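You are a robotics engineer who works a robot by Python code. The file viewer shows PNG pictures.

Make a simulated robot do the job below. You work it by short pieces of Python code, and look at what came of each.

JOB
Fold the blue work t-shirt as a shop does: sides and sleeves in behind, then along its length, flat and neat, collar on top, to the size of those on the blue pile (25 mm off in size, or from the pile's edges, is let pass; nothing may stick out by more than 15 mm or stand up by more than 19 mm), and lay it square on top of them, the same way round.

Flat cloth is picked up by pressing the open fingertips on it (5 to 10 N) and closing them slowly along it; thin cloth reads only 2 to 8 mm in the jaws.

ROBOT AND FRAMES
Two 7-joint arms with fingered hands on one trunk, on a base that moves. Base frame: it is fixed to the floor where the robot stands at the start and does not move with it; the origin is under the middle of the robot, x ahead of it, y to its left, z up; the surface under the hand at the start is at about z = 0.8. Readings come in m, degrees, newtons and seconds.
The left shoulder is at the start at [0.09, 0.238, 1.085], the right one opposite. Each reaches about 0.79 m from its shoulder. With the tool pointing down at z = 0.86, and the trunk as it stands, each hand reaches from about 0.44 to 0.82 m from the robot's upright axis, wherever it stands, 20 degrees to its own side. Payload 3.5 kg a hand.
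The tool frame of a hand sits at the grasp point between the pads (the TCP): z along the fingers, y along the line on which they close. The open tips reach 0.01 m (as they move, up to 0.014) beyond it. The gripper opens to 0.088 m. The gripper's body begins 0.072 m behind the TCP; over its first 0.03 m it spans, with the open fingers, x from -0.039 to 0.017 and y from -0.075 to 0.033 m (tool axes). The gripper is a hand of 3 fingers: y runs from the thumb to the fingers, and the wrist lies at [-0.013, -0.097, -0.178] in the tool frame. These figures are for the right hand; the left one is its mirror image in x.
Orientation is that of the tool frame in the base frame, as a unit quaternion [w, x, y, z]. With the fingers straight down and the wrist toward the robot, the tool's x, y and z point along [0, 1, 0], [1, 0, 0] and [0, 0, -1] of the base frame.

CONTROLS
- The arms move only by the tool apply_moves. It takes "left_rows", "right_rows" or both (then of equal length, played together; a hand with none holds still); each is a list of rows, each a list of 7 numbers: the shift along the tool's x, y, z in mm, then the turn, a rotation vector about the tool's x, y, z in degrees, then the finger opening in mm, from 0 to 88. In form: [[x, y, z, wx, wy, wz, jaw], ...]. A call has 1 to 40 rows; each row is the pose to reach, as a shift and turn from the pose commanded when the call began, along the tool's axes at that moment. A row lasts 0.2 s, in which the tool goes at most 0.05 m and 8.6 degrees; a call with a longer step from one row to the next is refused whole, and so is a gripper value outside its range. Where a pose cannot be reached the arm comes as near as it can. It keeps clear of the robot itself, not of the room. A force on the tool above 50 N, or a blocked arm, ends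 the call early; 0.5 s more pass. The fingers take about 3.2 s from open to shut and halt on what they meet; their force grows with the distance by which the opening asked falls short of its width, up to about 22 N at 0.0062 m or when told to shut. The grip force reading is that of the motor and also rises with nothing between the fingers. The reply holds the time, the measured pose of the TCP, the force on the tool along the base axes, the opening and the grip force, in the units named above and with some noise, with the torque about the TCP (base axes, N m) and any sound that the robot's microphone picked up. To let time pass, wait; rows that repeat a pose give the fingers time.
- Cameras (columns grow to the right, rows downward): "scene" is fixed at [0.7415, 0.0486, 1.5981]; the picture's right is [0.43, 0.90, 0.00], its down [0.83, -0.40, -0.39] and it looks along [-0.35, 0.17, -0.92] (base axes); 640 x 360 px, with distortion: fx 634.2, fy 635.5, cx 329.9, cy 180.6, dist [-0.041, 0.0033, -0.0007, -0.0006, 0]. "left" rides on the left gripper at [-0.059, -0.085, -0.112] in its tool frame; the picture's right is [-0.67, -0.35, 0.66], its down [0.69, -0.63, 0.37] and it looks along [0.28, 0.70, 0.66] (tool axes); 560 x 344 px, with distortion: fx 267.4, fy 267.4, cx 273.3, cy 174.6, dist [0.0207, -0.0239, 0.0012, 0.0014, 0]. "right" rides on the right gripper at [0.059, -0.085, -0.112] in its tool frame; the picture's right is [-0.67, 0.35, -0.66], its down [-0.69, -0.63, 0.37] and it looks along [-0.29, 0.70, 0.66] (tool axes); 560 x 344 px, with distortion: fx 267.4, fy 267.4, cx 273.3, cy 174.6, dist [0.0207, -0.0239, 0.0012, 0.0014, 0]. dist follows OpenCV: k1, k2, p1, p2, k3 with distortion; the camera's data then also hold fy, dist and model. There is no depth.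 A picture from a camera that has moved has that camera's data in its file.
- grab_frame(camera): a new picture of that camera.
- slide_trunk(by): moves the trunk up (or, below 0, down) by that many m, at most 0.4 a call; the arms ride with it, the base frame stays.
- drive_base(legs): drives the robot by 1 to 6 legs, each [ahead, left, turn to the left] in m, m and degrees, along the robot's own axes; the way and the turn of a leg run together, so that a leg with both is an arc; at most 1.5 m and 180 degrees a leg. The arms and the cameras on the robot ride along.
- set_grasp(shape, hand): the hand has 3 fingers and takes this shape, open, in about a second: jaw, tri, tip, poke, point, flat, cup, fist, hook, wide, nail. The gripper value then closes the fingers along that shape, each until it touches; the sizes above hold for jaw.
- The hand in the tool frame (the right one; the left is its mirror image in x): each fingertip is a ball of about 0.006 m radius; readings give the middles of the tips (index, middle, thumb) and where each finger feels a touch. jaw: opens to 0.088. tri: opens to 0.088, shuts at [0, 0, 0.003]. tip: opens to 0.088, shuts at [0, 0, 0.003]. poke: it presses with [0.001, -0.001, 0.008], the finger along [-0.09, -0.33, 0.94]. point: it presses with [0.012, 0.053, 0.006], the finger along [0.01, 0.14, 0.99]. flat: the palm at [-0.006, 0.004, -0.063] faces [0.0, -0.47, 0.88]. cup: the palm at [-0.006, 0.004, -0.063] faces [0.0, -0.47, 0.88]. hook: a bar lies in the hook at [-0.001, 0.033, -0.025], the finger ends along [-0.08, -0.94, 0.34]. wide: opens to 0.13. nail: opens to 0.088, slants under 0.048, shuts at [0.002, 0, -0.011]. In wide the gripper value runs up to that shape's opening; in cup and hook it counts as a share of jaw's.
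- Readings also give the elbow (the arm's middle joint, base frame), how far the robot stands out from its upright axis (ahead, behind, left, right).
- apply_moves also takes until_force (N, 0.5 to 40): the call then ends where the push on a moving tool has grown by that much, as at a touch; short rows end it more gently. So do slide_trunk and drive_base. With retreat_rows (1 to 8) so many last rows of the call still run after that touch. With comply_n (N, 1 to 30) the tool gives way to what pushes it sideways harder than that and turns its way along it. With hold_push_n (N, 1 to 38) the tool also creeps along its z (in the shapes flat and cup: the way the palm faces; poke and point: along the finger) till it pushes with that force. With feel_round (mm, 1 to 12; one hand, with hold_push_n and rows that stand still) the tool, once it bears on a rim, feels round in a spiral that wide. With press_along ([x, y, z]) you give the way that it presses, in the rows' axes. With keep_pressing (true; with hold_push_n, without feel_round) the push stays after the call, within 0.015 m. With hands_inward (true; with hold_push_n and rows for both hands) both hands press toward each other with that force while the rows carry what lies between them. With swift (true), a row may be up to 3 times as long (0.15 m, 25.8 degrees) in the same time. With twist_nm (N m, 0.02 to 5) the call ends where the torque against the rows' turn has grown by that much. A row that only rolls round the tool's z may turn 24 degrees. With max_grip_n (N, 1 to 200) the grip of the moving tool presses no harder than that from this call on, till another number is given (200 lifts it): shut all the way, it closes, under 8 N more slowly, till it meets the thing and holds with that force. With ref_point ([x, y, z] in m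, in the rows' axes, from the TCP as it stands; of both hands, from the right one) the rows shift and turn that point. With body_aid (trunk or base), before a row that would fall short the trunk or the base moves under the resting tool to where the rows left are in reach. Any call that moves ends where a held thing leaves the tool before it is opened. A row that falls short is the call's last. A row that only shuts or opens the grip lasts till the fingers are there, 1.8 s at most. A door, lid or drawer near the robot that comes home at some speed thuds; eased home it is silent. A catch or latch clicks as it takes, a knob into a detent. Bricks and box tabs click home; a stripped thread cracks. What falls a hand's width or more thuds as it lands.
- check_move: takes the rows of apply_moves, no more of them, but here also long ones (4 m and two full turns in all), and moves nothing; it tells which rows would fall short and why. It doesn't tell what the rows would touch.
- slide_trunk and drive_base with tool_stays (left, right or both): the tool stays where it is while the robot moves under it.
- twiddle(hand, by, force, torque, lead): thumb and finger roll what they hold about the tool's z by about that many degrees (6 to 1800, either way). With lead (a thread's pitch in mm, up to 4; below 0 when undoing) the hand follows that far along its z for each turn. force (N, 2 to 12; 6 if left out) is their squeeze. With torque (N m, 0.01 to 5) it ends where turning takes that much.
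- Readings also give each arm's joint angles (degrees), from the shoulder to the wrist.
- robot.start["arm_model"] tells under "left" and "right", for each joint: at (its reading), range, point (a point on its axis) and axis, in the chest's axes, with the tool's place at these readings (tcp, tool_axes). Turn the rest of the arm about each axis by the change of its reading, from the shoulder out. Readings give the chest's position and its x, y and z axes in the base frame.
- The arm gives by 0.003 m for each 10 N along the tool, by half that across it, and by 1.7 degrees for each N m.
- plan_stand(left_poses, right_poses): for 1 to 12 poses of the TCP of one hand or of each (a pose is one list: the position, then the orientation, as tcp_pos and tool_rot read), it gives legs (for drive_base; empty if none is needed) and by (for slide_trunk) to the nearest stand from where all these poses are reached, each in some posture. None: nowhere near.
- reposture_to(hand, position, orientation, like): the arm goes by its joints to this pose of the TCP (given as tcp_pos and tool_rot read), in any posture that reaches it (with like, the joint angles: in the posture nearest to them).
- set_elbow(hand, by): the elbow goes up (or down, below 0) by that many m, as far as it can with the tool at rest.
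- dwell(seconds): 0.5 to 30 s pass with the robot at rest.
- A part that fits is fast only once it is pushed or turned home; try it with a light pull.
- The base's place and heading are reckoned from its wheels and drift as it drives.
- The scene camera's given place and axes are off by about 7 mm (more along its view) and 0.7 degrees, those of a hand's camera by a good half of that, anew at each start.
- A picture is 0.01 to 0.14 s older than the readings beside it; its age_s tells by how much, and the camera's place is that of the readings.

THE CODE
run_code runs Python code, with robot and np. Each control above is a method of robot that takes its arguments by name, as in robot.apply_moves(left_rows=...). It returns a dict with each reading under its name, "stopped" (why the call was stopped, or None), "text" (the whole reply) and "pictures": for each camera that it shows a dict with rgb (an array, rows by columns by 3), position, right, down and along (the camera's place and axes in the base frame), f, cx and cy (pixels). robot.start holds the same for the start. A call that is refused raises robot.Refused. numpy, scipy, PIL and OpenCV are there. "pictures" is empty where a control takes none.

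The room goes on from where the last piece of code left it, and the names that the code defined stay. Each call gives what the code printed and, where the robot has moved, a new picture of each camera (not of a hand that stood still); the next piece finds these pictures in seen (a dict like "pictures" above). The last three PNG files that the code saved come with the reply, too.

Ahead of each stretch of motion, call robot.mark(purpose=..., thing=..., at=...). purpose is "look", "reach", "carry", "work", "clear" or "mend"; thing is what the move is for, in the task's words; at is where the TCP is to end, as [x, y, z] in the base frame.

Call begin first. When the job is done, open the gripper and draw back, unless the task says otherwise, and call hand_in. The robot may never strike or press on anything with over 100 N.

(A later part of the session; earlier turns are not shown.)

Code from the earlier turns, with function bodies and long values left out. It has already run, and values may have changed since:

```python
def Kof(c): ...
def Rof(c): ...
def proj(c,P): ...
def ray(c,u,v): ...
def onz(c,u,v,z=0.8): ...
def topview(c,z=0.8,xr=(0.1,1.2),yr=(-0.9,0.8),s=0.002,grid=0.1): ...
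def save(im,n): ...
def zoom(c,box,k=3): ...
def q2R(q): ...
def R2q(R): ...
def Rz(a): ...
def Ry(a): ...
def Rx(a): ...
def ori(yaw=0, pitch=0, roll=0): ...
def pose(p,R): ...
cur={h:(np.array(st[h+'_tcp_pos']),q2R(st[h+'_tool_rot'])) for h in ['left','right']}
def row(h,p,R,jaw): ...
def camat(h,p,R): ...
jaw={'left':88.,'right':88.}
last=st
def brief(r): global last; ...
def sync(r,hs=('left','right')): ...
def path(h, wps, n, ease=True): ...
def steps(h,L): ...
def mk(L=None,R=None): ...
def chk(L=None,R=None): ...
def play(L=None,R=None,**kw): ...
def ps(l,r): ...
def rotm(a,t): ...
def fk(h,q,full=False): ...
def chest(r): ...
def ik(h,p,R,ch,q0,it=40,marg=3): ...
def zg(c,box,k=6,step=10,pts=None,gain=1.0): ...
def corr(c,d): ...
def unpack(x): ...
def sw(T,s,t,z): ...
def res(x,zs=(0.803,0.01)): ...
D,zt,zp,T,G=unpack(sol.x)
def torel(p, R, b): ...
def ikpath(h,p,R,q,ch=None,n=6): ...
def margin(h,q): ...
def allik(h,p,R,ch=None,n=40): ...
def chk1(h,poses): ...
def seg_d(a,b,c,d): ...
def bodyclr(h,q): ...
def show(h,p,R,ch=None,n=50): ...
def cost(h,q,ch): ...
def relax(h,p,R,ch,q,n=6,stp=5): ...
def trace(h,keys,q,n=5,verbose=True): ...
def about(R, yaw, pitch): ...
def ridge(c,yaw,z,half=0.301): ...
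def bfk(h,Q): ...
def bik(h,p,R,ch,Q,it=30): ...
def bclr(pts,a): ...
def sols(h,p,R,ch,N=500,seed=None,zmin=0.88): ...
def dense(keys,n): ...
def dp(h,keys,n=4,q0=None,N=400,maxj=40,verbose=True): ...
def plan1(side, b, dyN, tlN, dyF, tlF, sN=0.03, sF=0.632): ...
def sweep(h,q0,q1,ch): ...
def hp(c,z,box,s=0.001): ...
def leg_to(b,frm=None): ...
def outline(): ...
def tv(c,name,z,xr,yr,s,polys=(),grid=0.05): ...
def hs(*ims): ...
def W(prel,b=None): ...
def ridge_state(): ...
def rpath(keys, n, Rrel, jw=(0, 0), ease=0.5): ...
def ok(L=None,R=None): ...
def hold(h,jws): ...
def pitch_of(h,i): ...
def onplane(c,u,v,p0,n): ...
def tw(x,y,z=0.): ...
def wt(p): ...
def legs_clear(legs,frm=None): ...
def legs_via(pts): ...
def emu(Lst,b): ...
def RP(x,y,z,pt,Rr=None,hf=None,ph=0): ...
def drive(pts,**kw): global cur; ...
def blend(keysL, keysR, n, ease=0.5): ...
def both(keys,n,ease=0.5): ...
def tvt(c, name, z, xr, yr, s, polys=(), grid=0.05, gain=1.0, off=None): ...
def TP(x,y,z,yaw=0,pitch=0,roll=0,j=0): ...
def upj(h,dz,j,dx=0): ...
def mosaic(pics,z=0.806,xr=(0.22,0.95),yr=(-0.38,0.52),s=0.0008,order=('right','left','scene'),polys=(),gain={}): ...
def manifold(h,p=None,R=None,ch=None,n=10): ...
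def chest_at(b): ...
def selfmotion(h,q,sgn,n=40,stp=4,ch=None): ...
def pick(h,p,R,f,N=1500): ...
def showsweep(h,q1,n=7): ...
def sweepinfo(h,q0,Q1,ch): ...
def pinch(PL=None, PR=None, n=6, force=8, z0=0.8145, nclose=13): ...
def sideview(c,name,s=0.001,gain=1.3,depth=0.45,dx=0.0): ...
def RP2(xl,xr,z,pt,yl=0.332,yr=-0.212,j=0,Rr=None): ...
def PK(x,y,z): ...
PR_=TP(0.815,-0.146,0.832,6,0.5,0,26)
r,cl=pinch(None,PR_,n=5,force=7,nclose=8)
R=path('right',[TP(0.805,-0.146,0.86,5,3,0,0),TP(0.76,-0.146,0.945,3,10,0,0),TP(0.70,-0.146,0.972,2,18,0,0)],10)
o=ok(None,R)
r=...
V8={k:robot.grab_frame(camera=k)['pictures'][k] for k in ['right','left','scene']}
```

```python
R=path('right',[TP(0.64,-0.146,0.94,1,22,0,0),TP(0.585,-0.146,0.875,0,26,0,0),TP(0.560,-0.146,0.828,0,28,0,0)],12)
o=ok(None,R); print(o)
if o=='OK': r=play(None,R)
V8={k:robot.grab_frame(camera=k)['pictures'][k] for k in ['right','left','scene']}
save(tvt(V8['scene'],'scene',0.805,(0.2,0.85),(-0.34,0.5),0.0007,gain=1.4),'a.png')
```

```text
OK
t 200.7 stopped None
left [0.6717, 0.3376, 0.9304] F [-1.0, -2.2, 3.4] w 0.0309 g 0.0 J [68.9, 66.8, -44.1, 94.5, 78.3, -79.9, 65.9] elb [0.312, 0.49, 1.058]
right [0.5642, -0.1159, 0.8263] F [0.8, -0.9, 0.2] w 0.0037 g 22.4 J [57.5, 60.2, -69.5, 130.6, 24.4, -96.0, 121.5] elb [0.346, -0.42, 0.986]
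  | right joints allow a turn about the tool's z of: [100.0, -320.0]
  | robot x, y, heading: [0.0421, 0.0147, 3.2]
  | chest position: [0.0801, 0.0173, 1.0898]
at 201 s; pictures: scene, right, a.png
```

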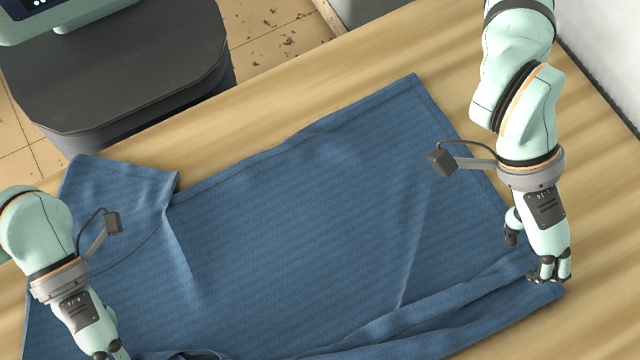

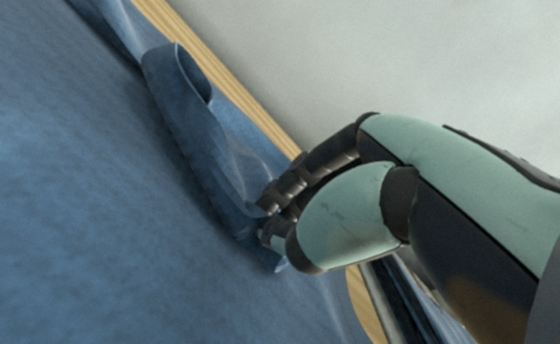

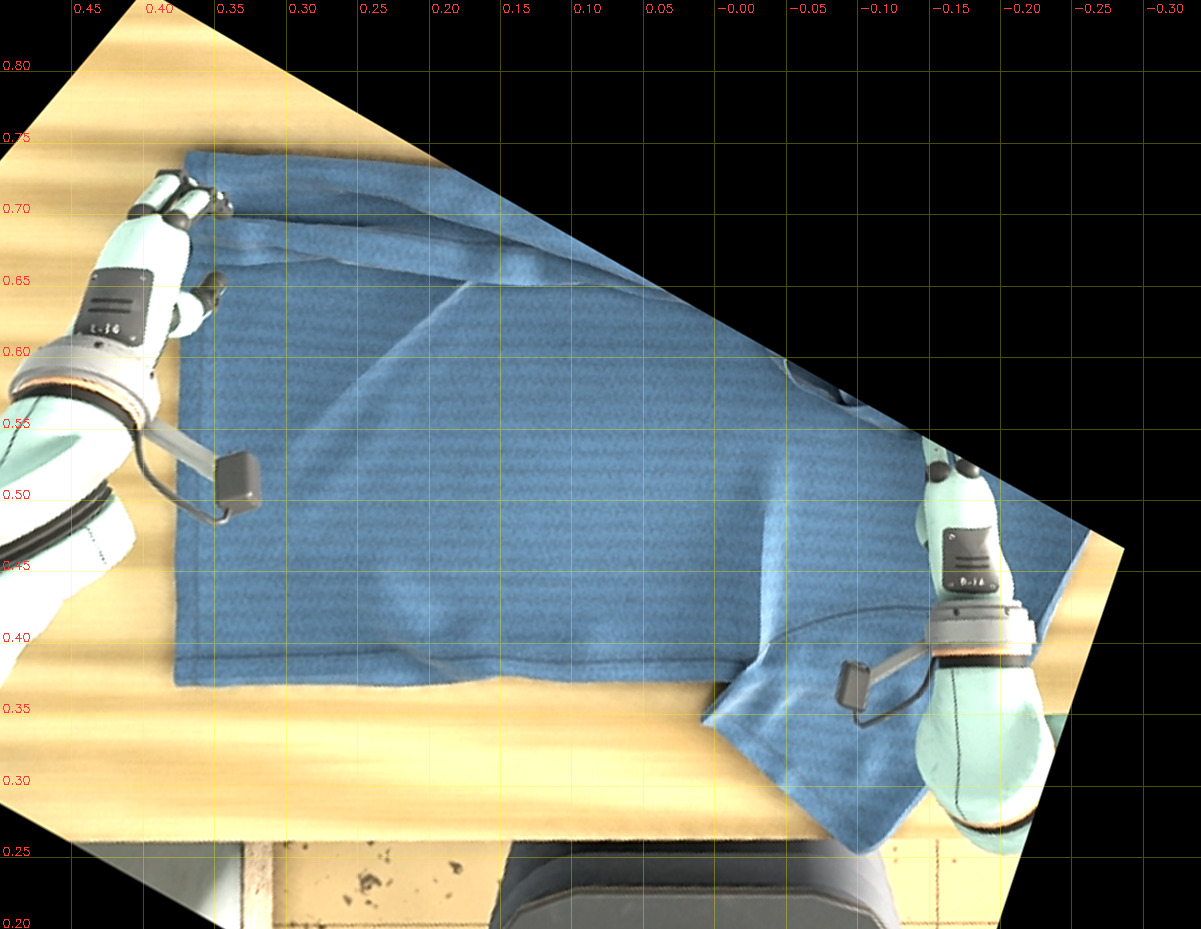

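```python
R=[upj('right',0,14),upj('right',0,28)]+[(p,Rm,max(j,28)) for p,Rm,j in path('right',[TP(0.545,-0.146,0.845,0,22,0,28),TP(0.55,-0.16,0.94,5,8,0,36),TP(0.56,-0.16,1.05,12,5,0,40)],10)]
o=ok(None,R); print(o)
if o=='OK':
    robot.mark(purpose='clear',thing='the far sleeve of the blue work t-shirt',at=R[-1][0].tolist())
    r=play(None,R)
    V8={k:robot.grab_frame(camera=k)['pictures'][k] for k in ['right','left','scene']}
    save(tvt(V8['right'],'right',0.81,(0.48,0.82),(-0.34,0.25),0.0005,gain=1.4),'a.png')
    save(tvt(V8['left'],'left',0.81,(0.6,0.8),(0.05,0.42),0.0004,grid=0.02,gain=1.5),'b.png')
```

```text
OK
t 205.4 stopped None
left [0.6717, 0.3374, 0.9303] F [-1.2, -2.0, 2.9] w 0.0309 g 0.1 J [68.8, 66.7, -44.1, 94.4, 78.2, -79.7, 65.9] elb [0.312, 0.49, 1.058]
right [0.5657, -0.1312, 1.0484] F [1.0, -1.4, -0.7] w 0.0394 g 0.1 J [90.4, 75.8, -50.5, 122.7, 101.4, -95.3, 86.9] elb [0.354, -0.432, 1.15]
  | right joints allow a turn about the tool's z of: [110.0, -100.0]
  | robot x, y, heading: [0.0421, 0.0147, 3.2]
  | chest position: [0.0799, 0.0171, 1.0906]
at 205 s; pictures: scene, right, a.png, b.png
```

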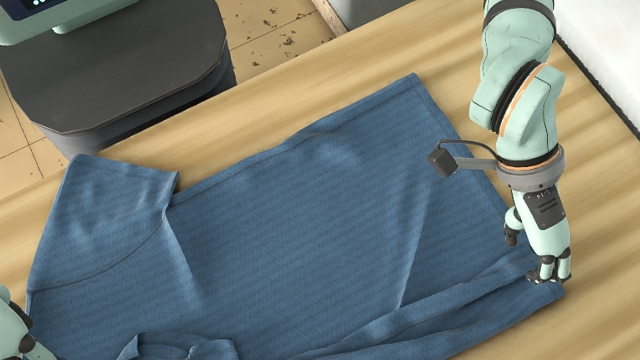

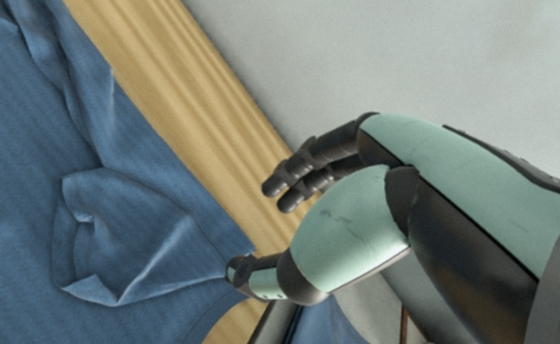

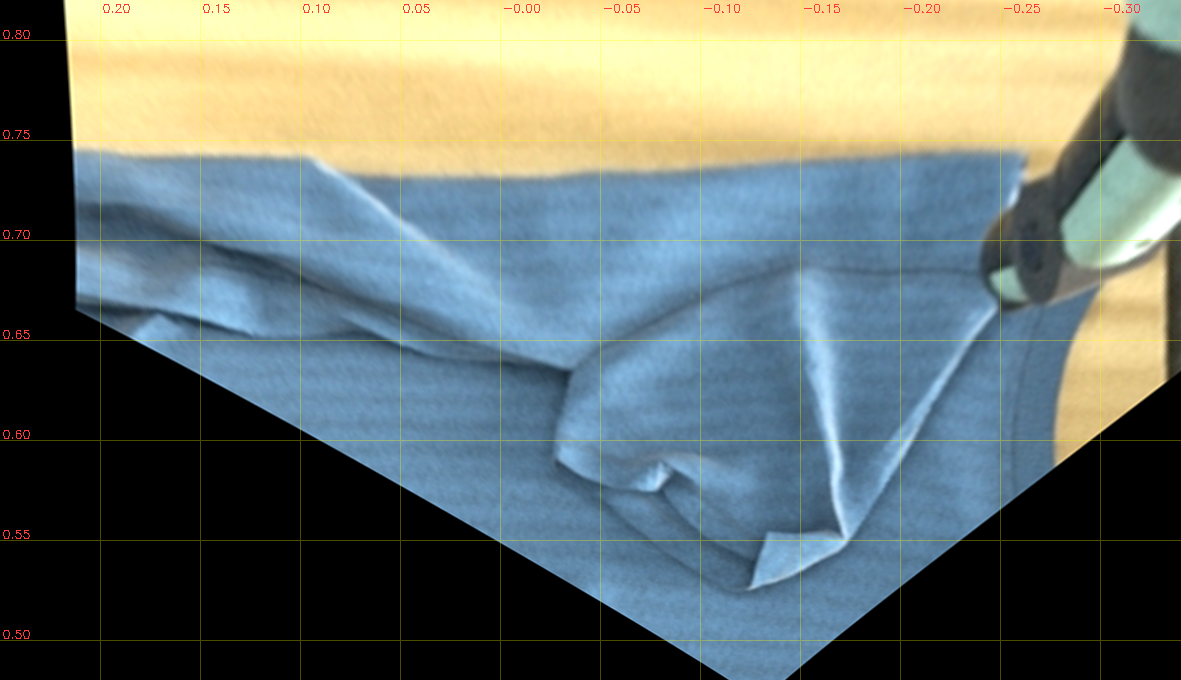

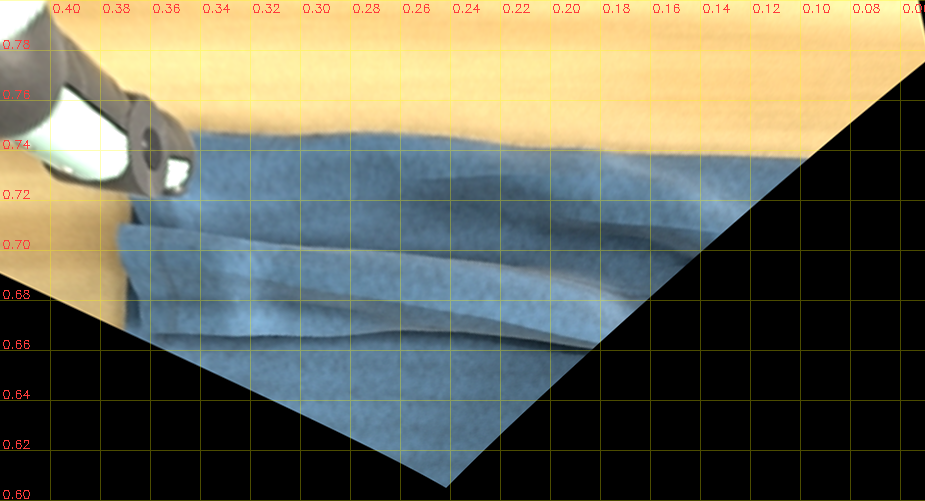

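```python
robot.mark(purpose='mend',thing='the far side of the blue work t-shirt',at=tw(0.708,0.343,0.815).tolist())
w0=18
P=TP(0.7075,0.343,0.832,0,1.5,0,w0)
L=path('left',[P],7); L=[(p,Rm,w0) for p,Rm,j in L]
o=ok(L+[TP(0.7075,0.343,0.81,0,1.5,0,w0),TP(0.67,0.355,0.81,0,1.5,0,88)],None); print(o)
if o=='OK':
    r=play(L,None)
    c=robot.grab_frame(camera='left')['pictures']['left']
    tips=np.array(r['left_tcp_pos'])+np.array(r['left_fingertips'])@q2R(r['left_tool_rot']).T; print([wt(t).round(4) for t in tips])
    save(tvt(c,'left',0.813,(0.64,0.78),(0.22,0.40),0.0002,[[wt(t)] for t in tips],grid=0.02,gain=1.6),'a.png')
```

```text
OK
t 207.3 stopped None
left [0.6863, 0.3816, 0.832] F [-3.7, -0.7, 1.7] w 0.0177 g 0.0 J [61.3, 61.8, -45.3, 81.1, 72.9, -66.5, 52.5] elb [0.309, 0.483, 1.016]
right [0.566, -0.1304, 1.048] F [1.1, -1.2, -0.5] w 0.0394 g 0.1 J [90.4, 75.7, -50.6, 122.7, 101.3, -95.4, 87.0] elb [0.354, -0.432, 1.15]
  | left joints allow a turn about the tool's z of: [70.0, -110.0]
  | robot x, y, heading: [0.0421, 0.0147, 3.2]
  | chest position: [0.0799, 0.0174, 1.0906]
[array([0.7216, 0.3373, 0.8297]), array([0.7218, 0.3511, 0.8293]), array([0.6911, 0.3425, 0.8278])]
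at 207 s; pictures: scene, left, a.png
```

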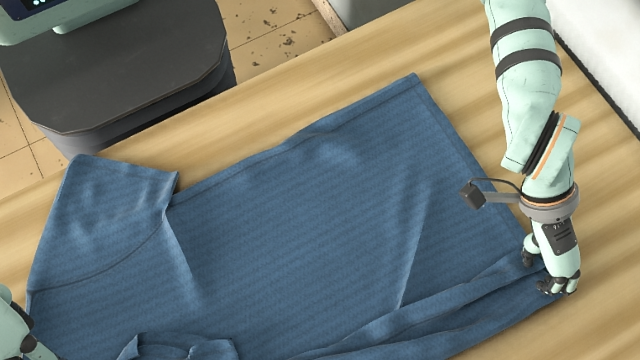

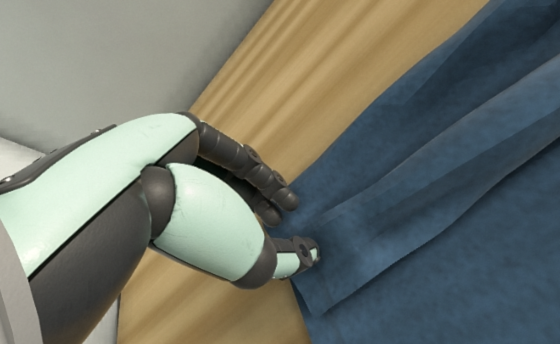

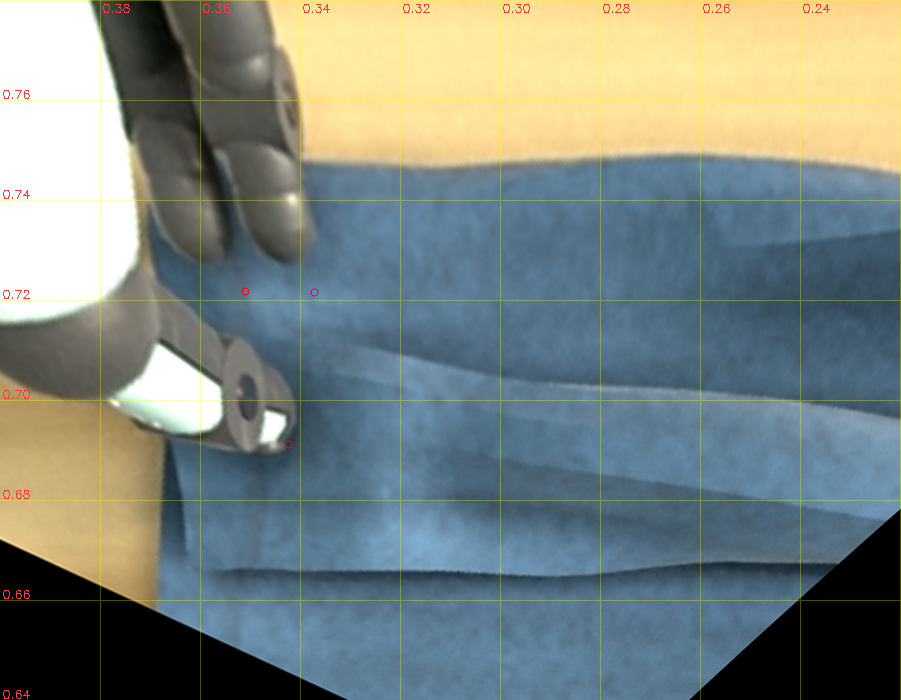

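```python
pics={k:robot.grab_frame(camera=k)['pictures'][k] for k in ['scene','left','right']}
from PIL import Image
for k in pics: Image.fromarray(pics[k]['rgb']).resize((pics[k]['rgb'].shape[1]*2,pics[k]['rgb'].shape[0]*2),Image.LANCZOS).save(f'/tmp/{k}_now.png')
```

```text
at 207 s; pictures: scene_now.png, left_now.png, right_now.png
```

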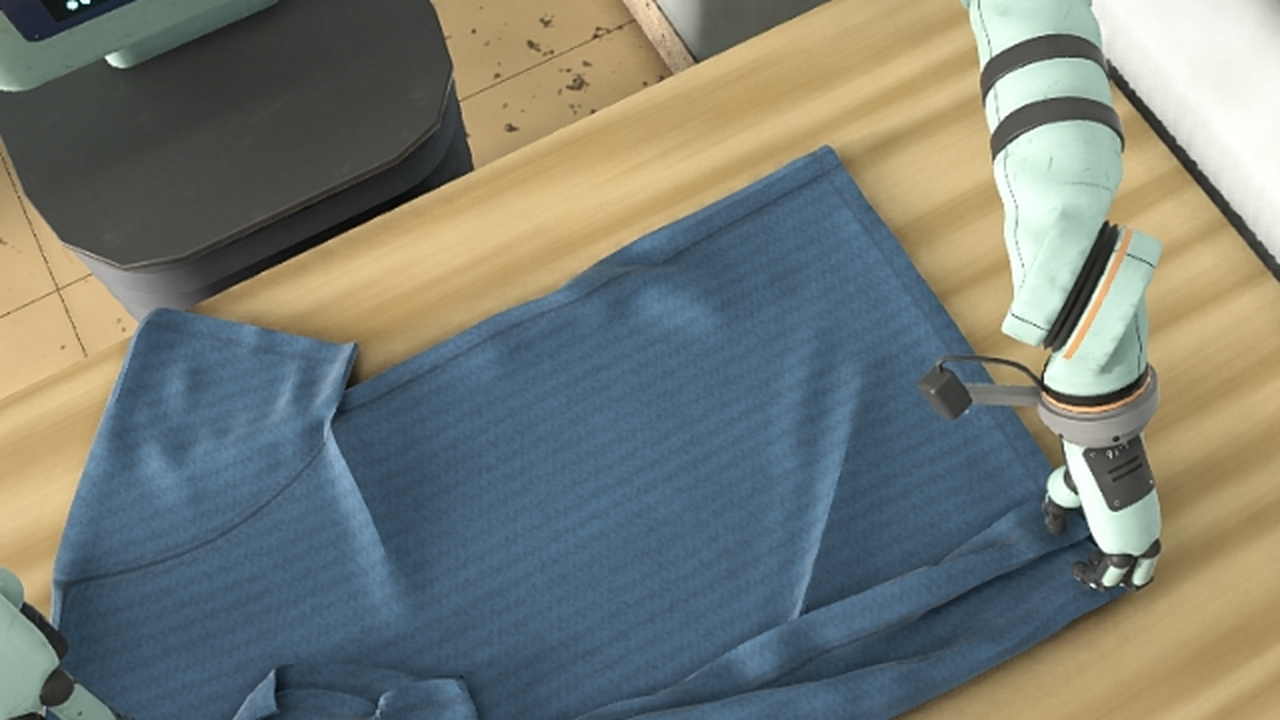

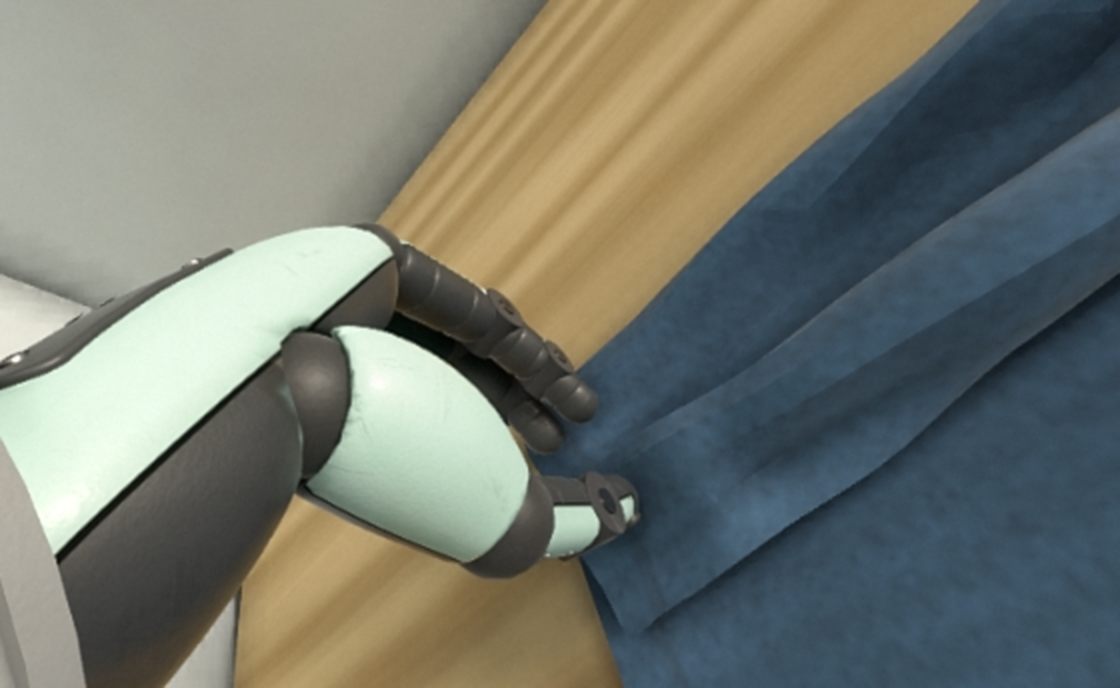

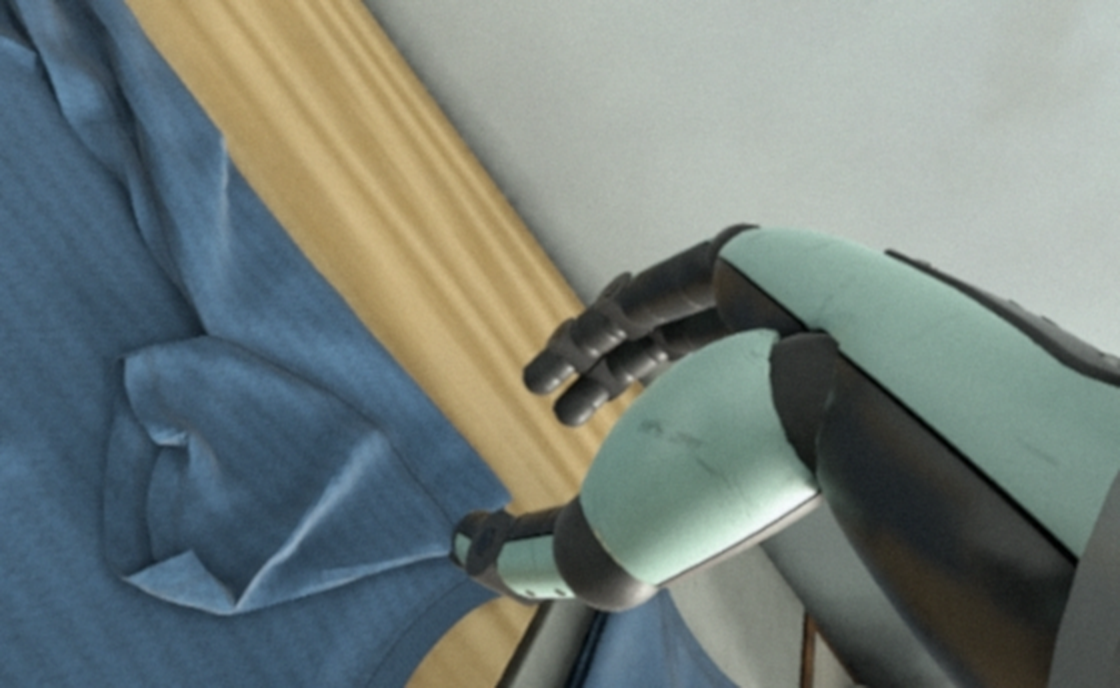

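```python
im=tvt(pics['scene'],'scene',0.804,(0.22,0.82),(-0.35,0.45),0.0007,gain=1.3)
Image.fromarray(im).save('/tmp/a.png')
im=tvt(pics['left'],'left',0.808,(0.6,0.8),(0.1,0.42),0.0003,gain=1.8,grid=0.02)
Image.fromarray(im).save('/tmp/b.png')
im=tvt(pics['right'],'right',0.806,(0.42,0.82),(-0.35,0.35),0.0006,gain=1.5)
Image.fromarray(im).save('/tmp/c.png')
print(last['text'])
```

```text
time_s: 207.3
left_tcp_pos: [0.6863, 0.3816, 0.832]
left_tool_rot: [0.01, 0.686, 0.727, 0.01]
left_force: [-3.7, -0.7, 1.7]
left_wrist_torque: [0.02, -0.3, 0.08]
left_width: 0.0177
left_grip_force: 0.0
left_shape: jaw
left_fingertips: [[-0.0048, 0.0147, 0.0027], [0.009, 0.0149, 0.0031], [0.0004, -0.0158, 0.0038]]
left_joint angles: [61.3, 61.8, -45.3, 81.1, 72.9, -66.5, 52.5]
left_elbow: [0.309, 0.483, 1.016]
right_tcp_pos: [0.566, -0.1304, 1.048]
right_tool_rot: [0.025, 0.607, 0.794, 0.033]
right_force: [1.1, -1.2, -0.5]
right_wrist_torque: [0.09, 0.08, 0.04]
right_width: 0.0394
right_grip_force: 0.1
right_shape: jaw
right_fingertips: [[0.0045, 0.0263, 0.003], [-0.0094, 0.0263, 0.0029], [0.0, -0.0261, 0.0021]]
right_joint angles: [90.4, 75.7, -50.6, 122.7, 101.3, -95.4, 87.0]
right_elbow: [0.354, -0.432, 1.15]
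left joints allow a turn about the tool's z of: [70.0, -110.0]
trunk travel left (down, up): [-0.171, 0.284]
robot x, y, heading: [0.0421, 0.0147, 3.2]
stands out: [0.71, 0.25, 0.52, 0.53]
chest position: [0.0799, 0.0174, 1.0906]
chest axes: [[0.9754, 0.0525, -0.2142], [-0.0538, 0.9986, -0.0004], [0.2138, 0.0119, 0.9768]]
at 207 s; pictures: a.png, b.png, c.png
```

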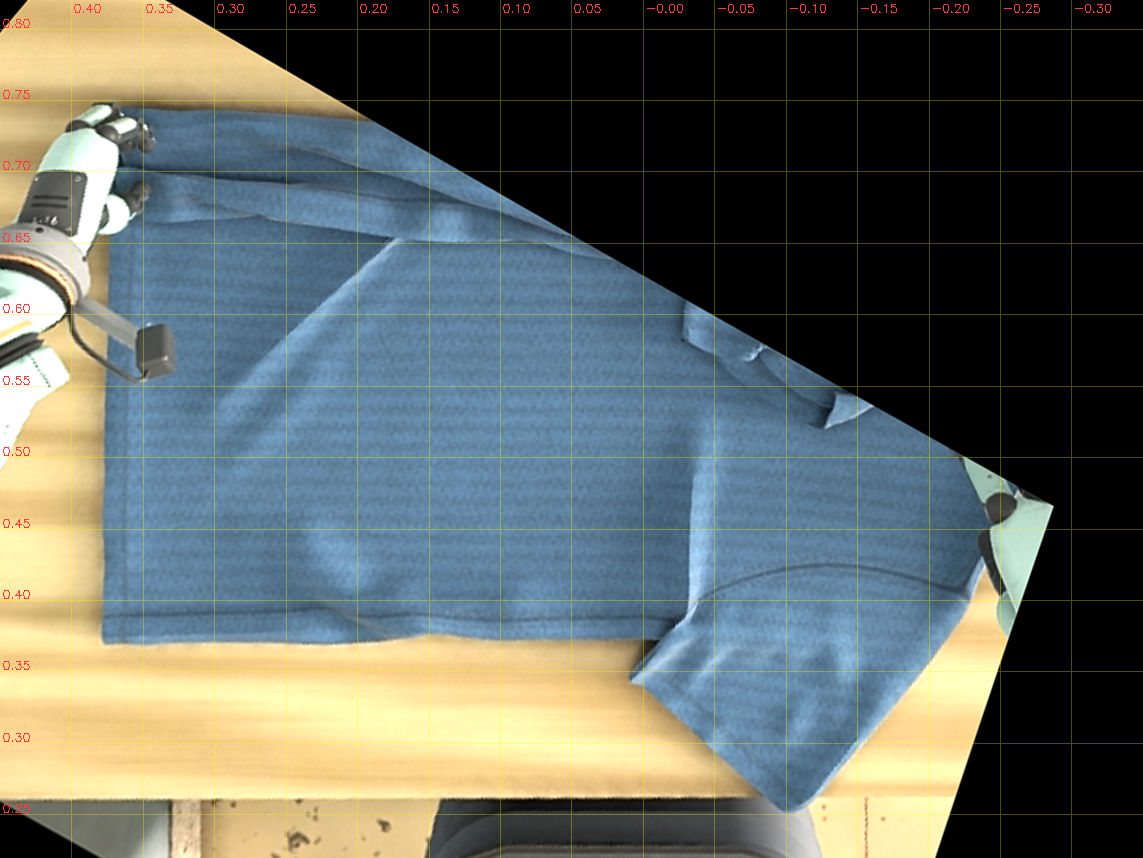

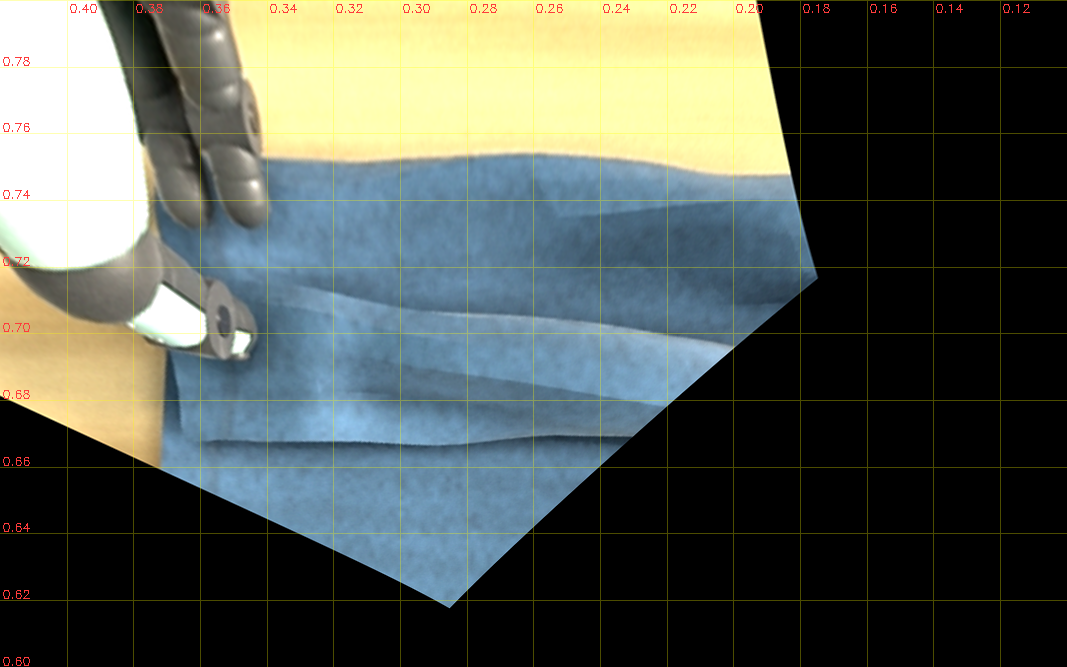

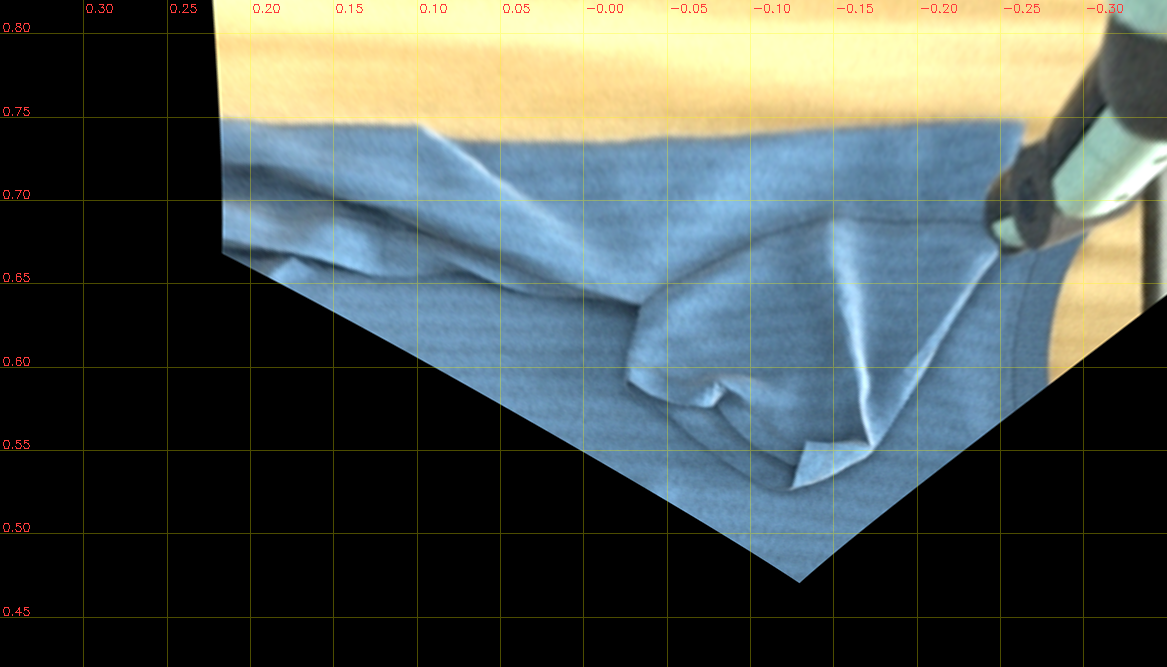

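```python
robot.mark(purpose='mend',thing='blue work t-shirt, doubled strip of the far side',at=list(map(float,tw(0.672,0.345,0.814))))
p0=wt(cur['left'][0]); print(p0)
L=[TP(0.7075,0.343,z,0,1.5,0,18) for z in (0.826,0.821,0.818,0.817,0.817,0.817)]
r=play(L,None,hold_push_n=6)
print(wt(cur['left'][0]))
c=robot.grab_frame(camera='left')['pictures']['left']
Image.fromarray(c['rgb']).resize((1120,688),Image.LANCZOS).save('/tmp/a.png')
```

```text
[0.7075 0.343  0.832 ]
t 208.8 stopped None
left [0.6865, 0.3815, 0.819] F [0.3, 0.1, 2.7] w 0.0177 g 0.1 J [60.4, 60.9, -45.5, 80.2, 71.4, -64.9, 52.0] elb [0.308, 0.48, 1.01]
right [0.566, -0.1305, 1.048] F [1.0, -1.3, -0.5] w 0.0394 g 0.1 J [90.4, 75.7, -50.6, 122.7, 101.3, -95.4, 87.0] elb [0.354, -0.432, 1.15]
  | left joints allow a turn about the tool's z of: [70.0, -100.0]
  | robot x, y, heading: [0.0421, 0.0147, 3.2]
  | chest position: [0.0798, 0.0172, 1.0906]
[0.70702418 0.34196682 0.819     ]
at 209 s; pictures: scene, left, a.png
```

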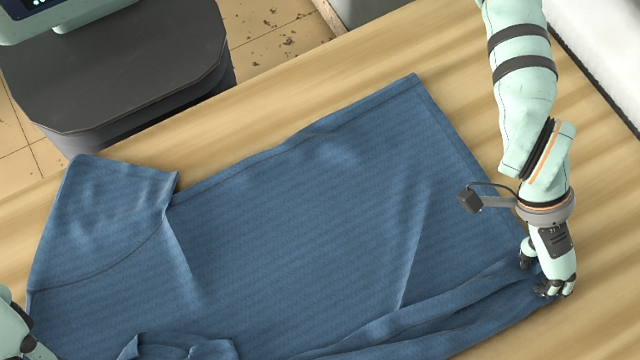

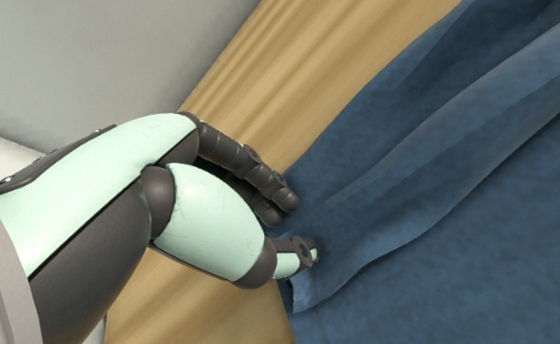

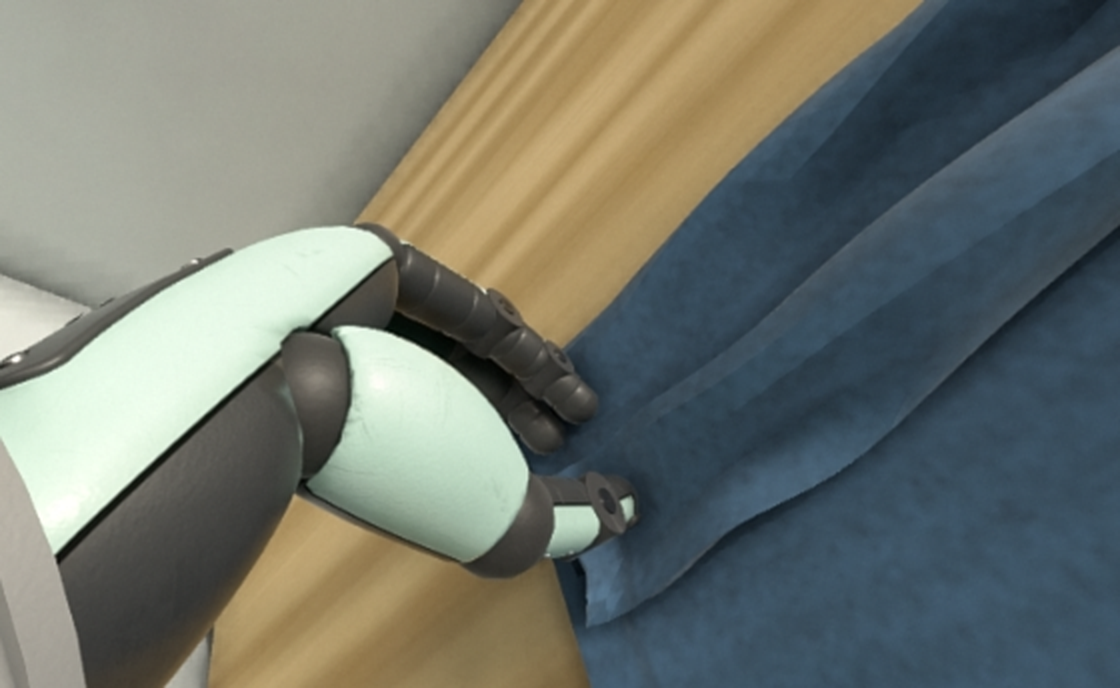

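```python
js=[18,18,23,28,33,38,43,48,53,58,63,68,73,78,83,88,88]
ps=[-2.5,-5.5,-4.5,-3.5,-2.8,-2.2,-1.8,-1.4,-1.1,-0.8,-0.4,0,0.4,0.8,1,1.1,1.1]
L=[TP(0.707-(j-18)/2000,0.342+0.010*np.clip((j-58)/30,0,1),0.8175,0,p,0,j) for j,p in zip(js,ps)]
print(ok(L,None))
if ok(L,None)=='OK':
    r=play(L,None,hold_push_n=7)
    print(wt(cur['left'][0]))
c=robot.grab_frame(camera='left')['pictures']['left']
Image.fromarray(c['rgb']).resize((1120,688),Image.LANCZOS).save('/tmp/a.png')
c=robot.grab_frame(camera='scene')['pictures']['scene']
Image.fromarray(tvt(c,'scene',0.804,(0.22,0.82),(-0.35,0.45),0.0007,gain=1.3)).save('/tmp/b.png')
```

```text
OK
t 212.9 stopped None
left [0.6511, 0.3892, 0.8118] F [2.3, -1.1, 5.6] w 0.0826 g 0.2 J [55.1, 66.3, -44.5, 88.7, 71.1, -64.2, 55.2] elb [0.281, 0.502, 1.013]
right [0.5659, -0.1309, 1.048] F [0.9, -1.9, -0.1] w 0.0394 g 0.1 J [90.4, 75.6, -50.6, 122.6, 101.3, -95.3, 86.9] elb [0.354, -0.432, 1.15]
  | left joints allow a turn about the tool's z of: [90.0, -90.0]
  | robot x, y, heading: [0.0421, 0.0147, 3.2]
  | chest position: [0.0793, 0.0168, 1.0907]
[0.67211765 0.35166136 0.8118    ]
at 213 s; pictures: scene, left, a.png, b.png
```

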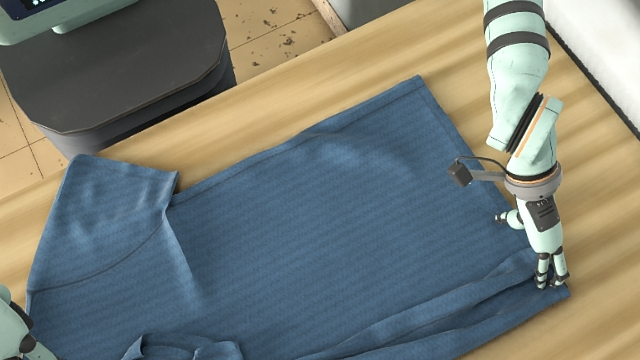

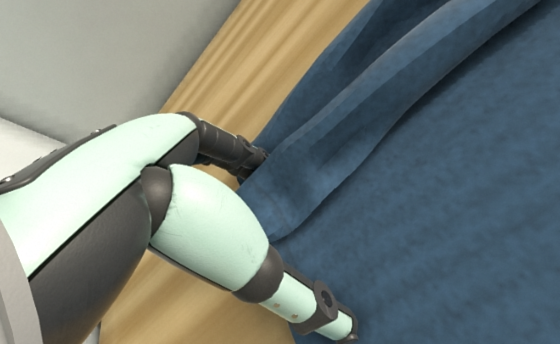

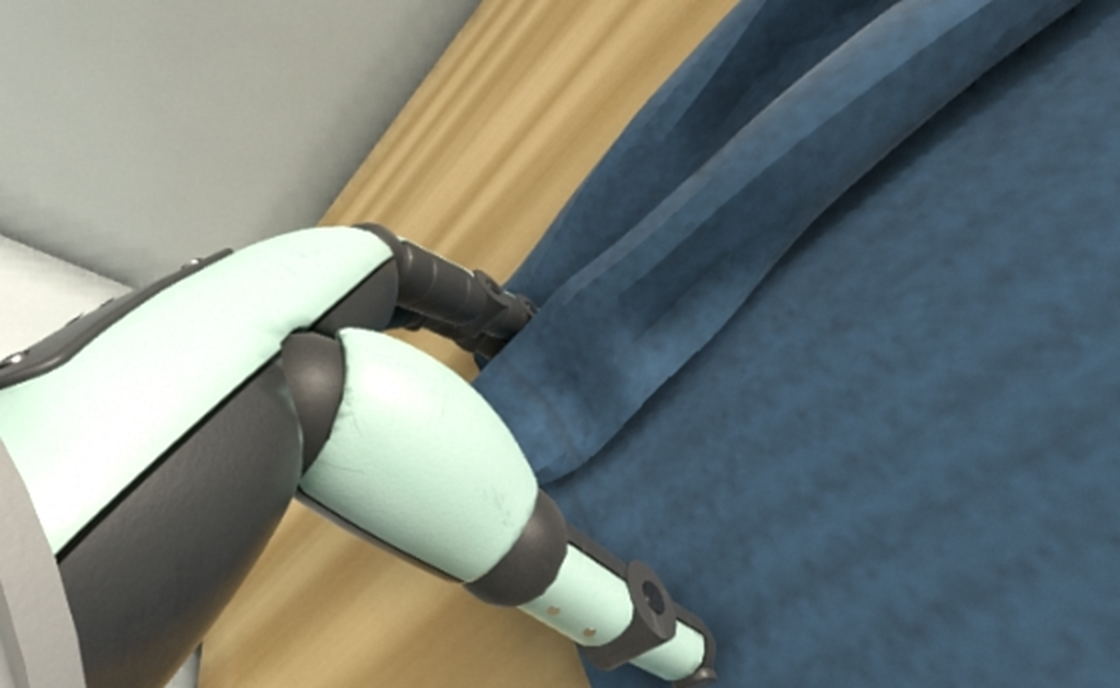

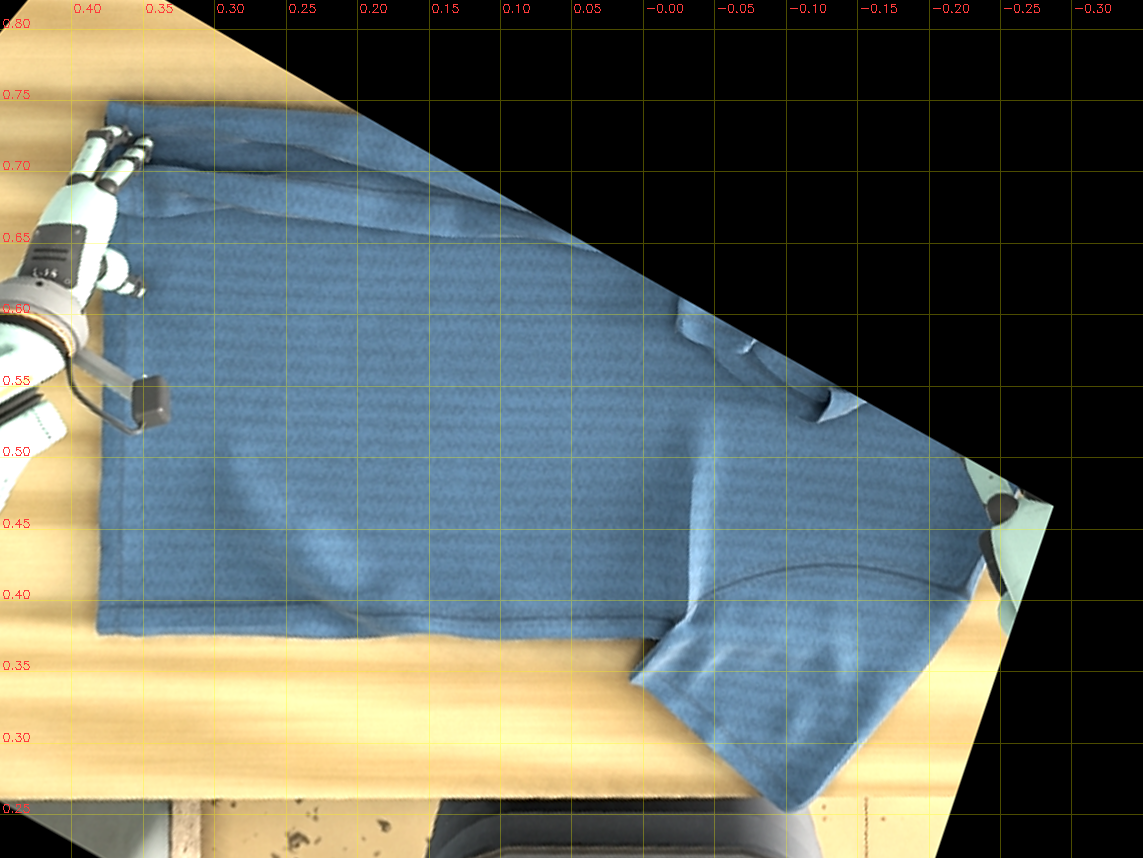

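```python
cl_=robot.grab_frame(camera='left')['pictures']['left']; cs_=robot.grab_frame(camera='scene')['pictures']['scene']
def onx(c,name,uv,x):
    cc=corr(c,D[name]); a=wt(onz(cc,*uv,0.8)) if onz.__code__.co_argcount>=4 else wt(onz(cc,uv,0.8)); o=wt(cc['position']); t=(x-o[0])/(a[0]-o[0]); return o+t*(a-o)
for uv,x in [((236,192),0.704),((262,164),0.704),((285,140),0.704),((335,98),0.703),((390,48),0.70),((440,6),0.696),((272,241),0.668),((330,200),0.672),((400,118),0.672),((480,42),0.666)]:
    print(uv,onx(cl_,'left',uv,x).round(4))
a=np.clip(cl_['rgb'][60:300,190:460]*2.0,0,255).astype(np.uint8)
Image.fromarray(a).resize((1080,960),Image.BICUBIC).save('/tmp/a.png')
Image.fromarray(tvt(cs_,'scene',0.806,(0.6,0.78),(0.05,0.42),0.0003,gain=1.5,grid=0.02)).save('/tmp/b.png')
```

```text
(236, 192) [0.704  0.3659 0.8291]
(262, 164) [0.704  0.3414 0.8296]
(285, 140) [0.704  0.3218 0.8296]
(335, 98) [0.703  0.2872 0.8255]
(390, 48) [0.7    0.2533 0.8252]
(440, 6) [0.696  0.2281 0.825 ]
(272, 241) [0.668  0.3631 0.8164]
(330, 200) [0.672  0.3268 0.8034]
(400, 118) [0.672  0.2746 0.8152]
(480, 42) [0.666  0.2373 0.8242]
at 213 s; pictures: a.png, b.png
```

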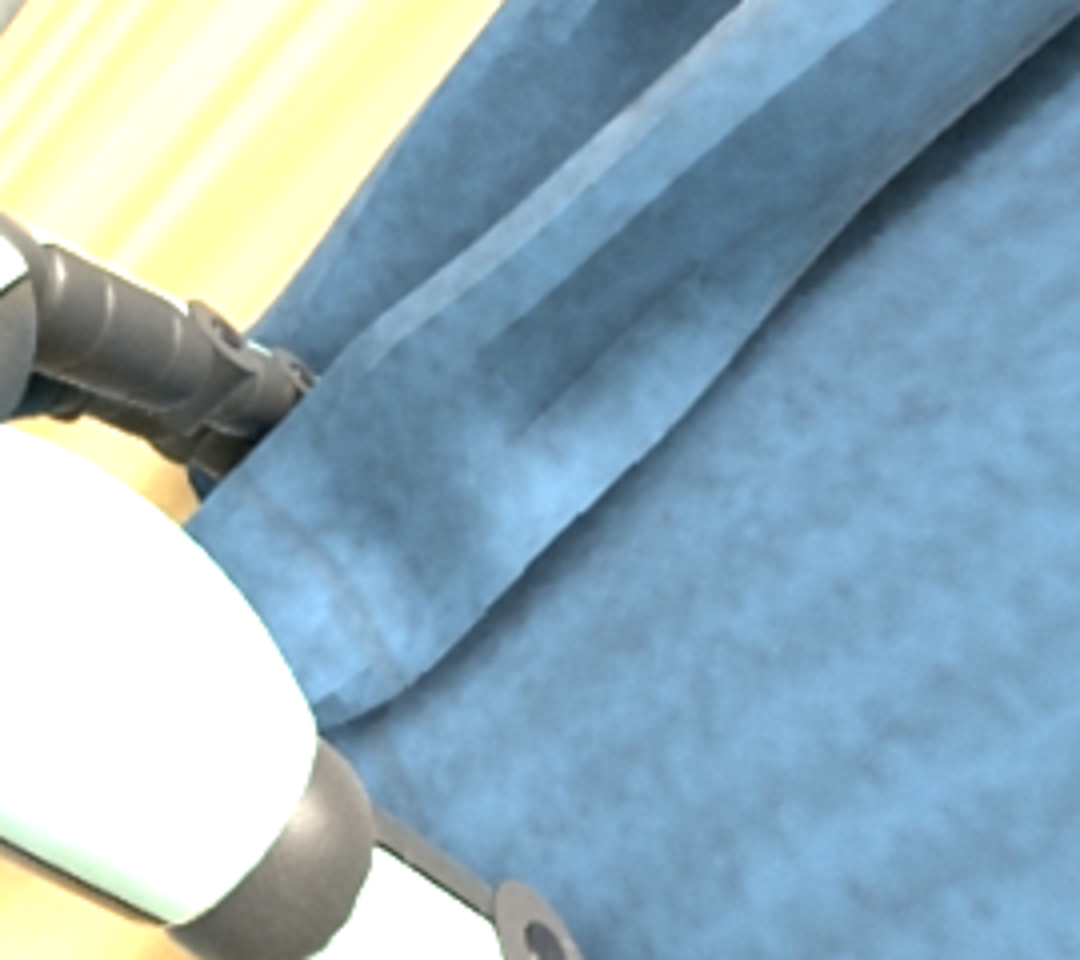

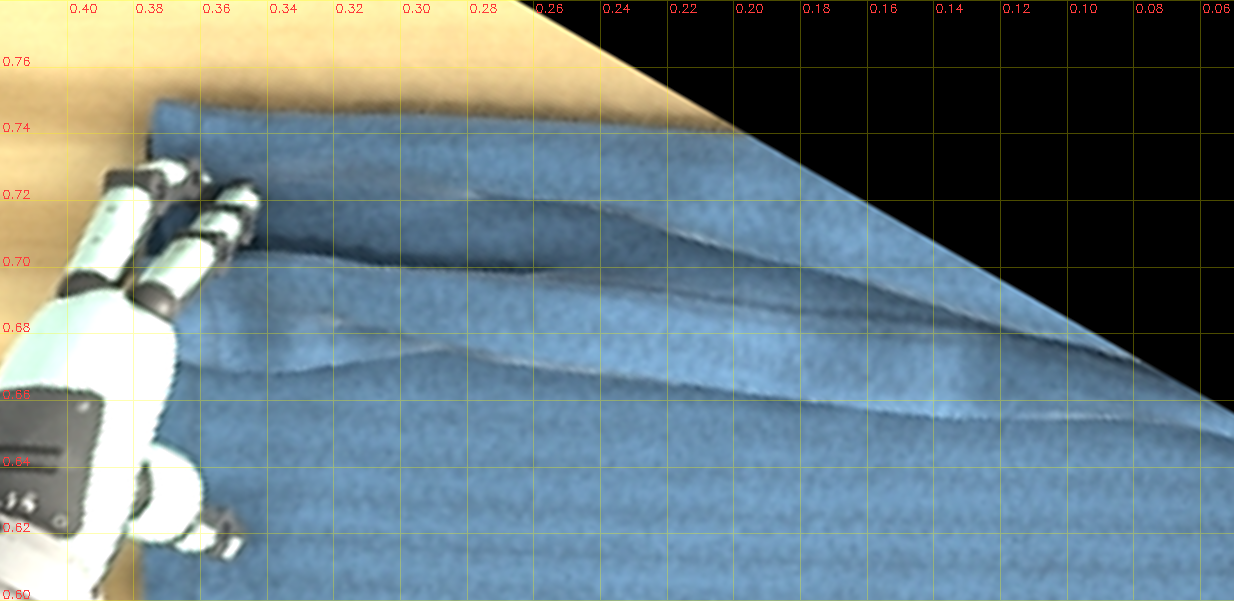

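```python
robot.mark(purpose='mend',thing='blue work t-shirt, doubled strip of the far side',at=list(map(float,tw(0.60,0.345,0.818))))
wps=[TP(0.668,0.350,0.8185,0,-3,0,82),TP(0.650,0.348,0.820,0,-4,0,82),TP(0.628,0.346,0.823,0,-4,0,82)]
L=path('left',wps,6)
print(ok(L,None))
r=play(L,None)
c=robot.grab_frame(camera='left')['pictures']['left']
Image.fromarray(np.clip(c['rgb']*1.7,0,255).astype(np.uint8)).resize((1120,688),Image.LANCZOS).save('/tmp/a.png')
cs_=robot.grab_frame(camera='scene')['pictures']['scene']
Image.fromarray(tvt(cs_,'scene',0.806,(0.58,0.78),(0.02,0.42),0.00033,gain=1.5,grid=0.02)).save('/tmp/b.png')
```

```text
OK
t 214.7 stopped None
left [0.6063, 0.3815, 0.8212] F [0.2, -1.5, 1.5] w 0.0809 g 0.1 J [53.8, 71.9, -44.8, 98.7, 76.5, -71.7, 62.8] elb [0.263, 0.517, 1.031]
right [0.5659, -0.1304, 1.0481] F [0.7, -1.7, -0.2] w 0.0394 g 0.0 J [90.4, 75.6, -50.6, 122.6, 101.3, -95.4, 86.9] elb [0.354, -0.432, 1.15]
  | left joints allow a turn about the tool's z of: [110.0, -80.0]
  | robot x, y, heading: [0.0421, 0.0147, 3.2]
  | chest position: [0.0795, 0.0174, 1.0907]
at 215 s; pictures: scene, left, a.png, b.png
```

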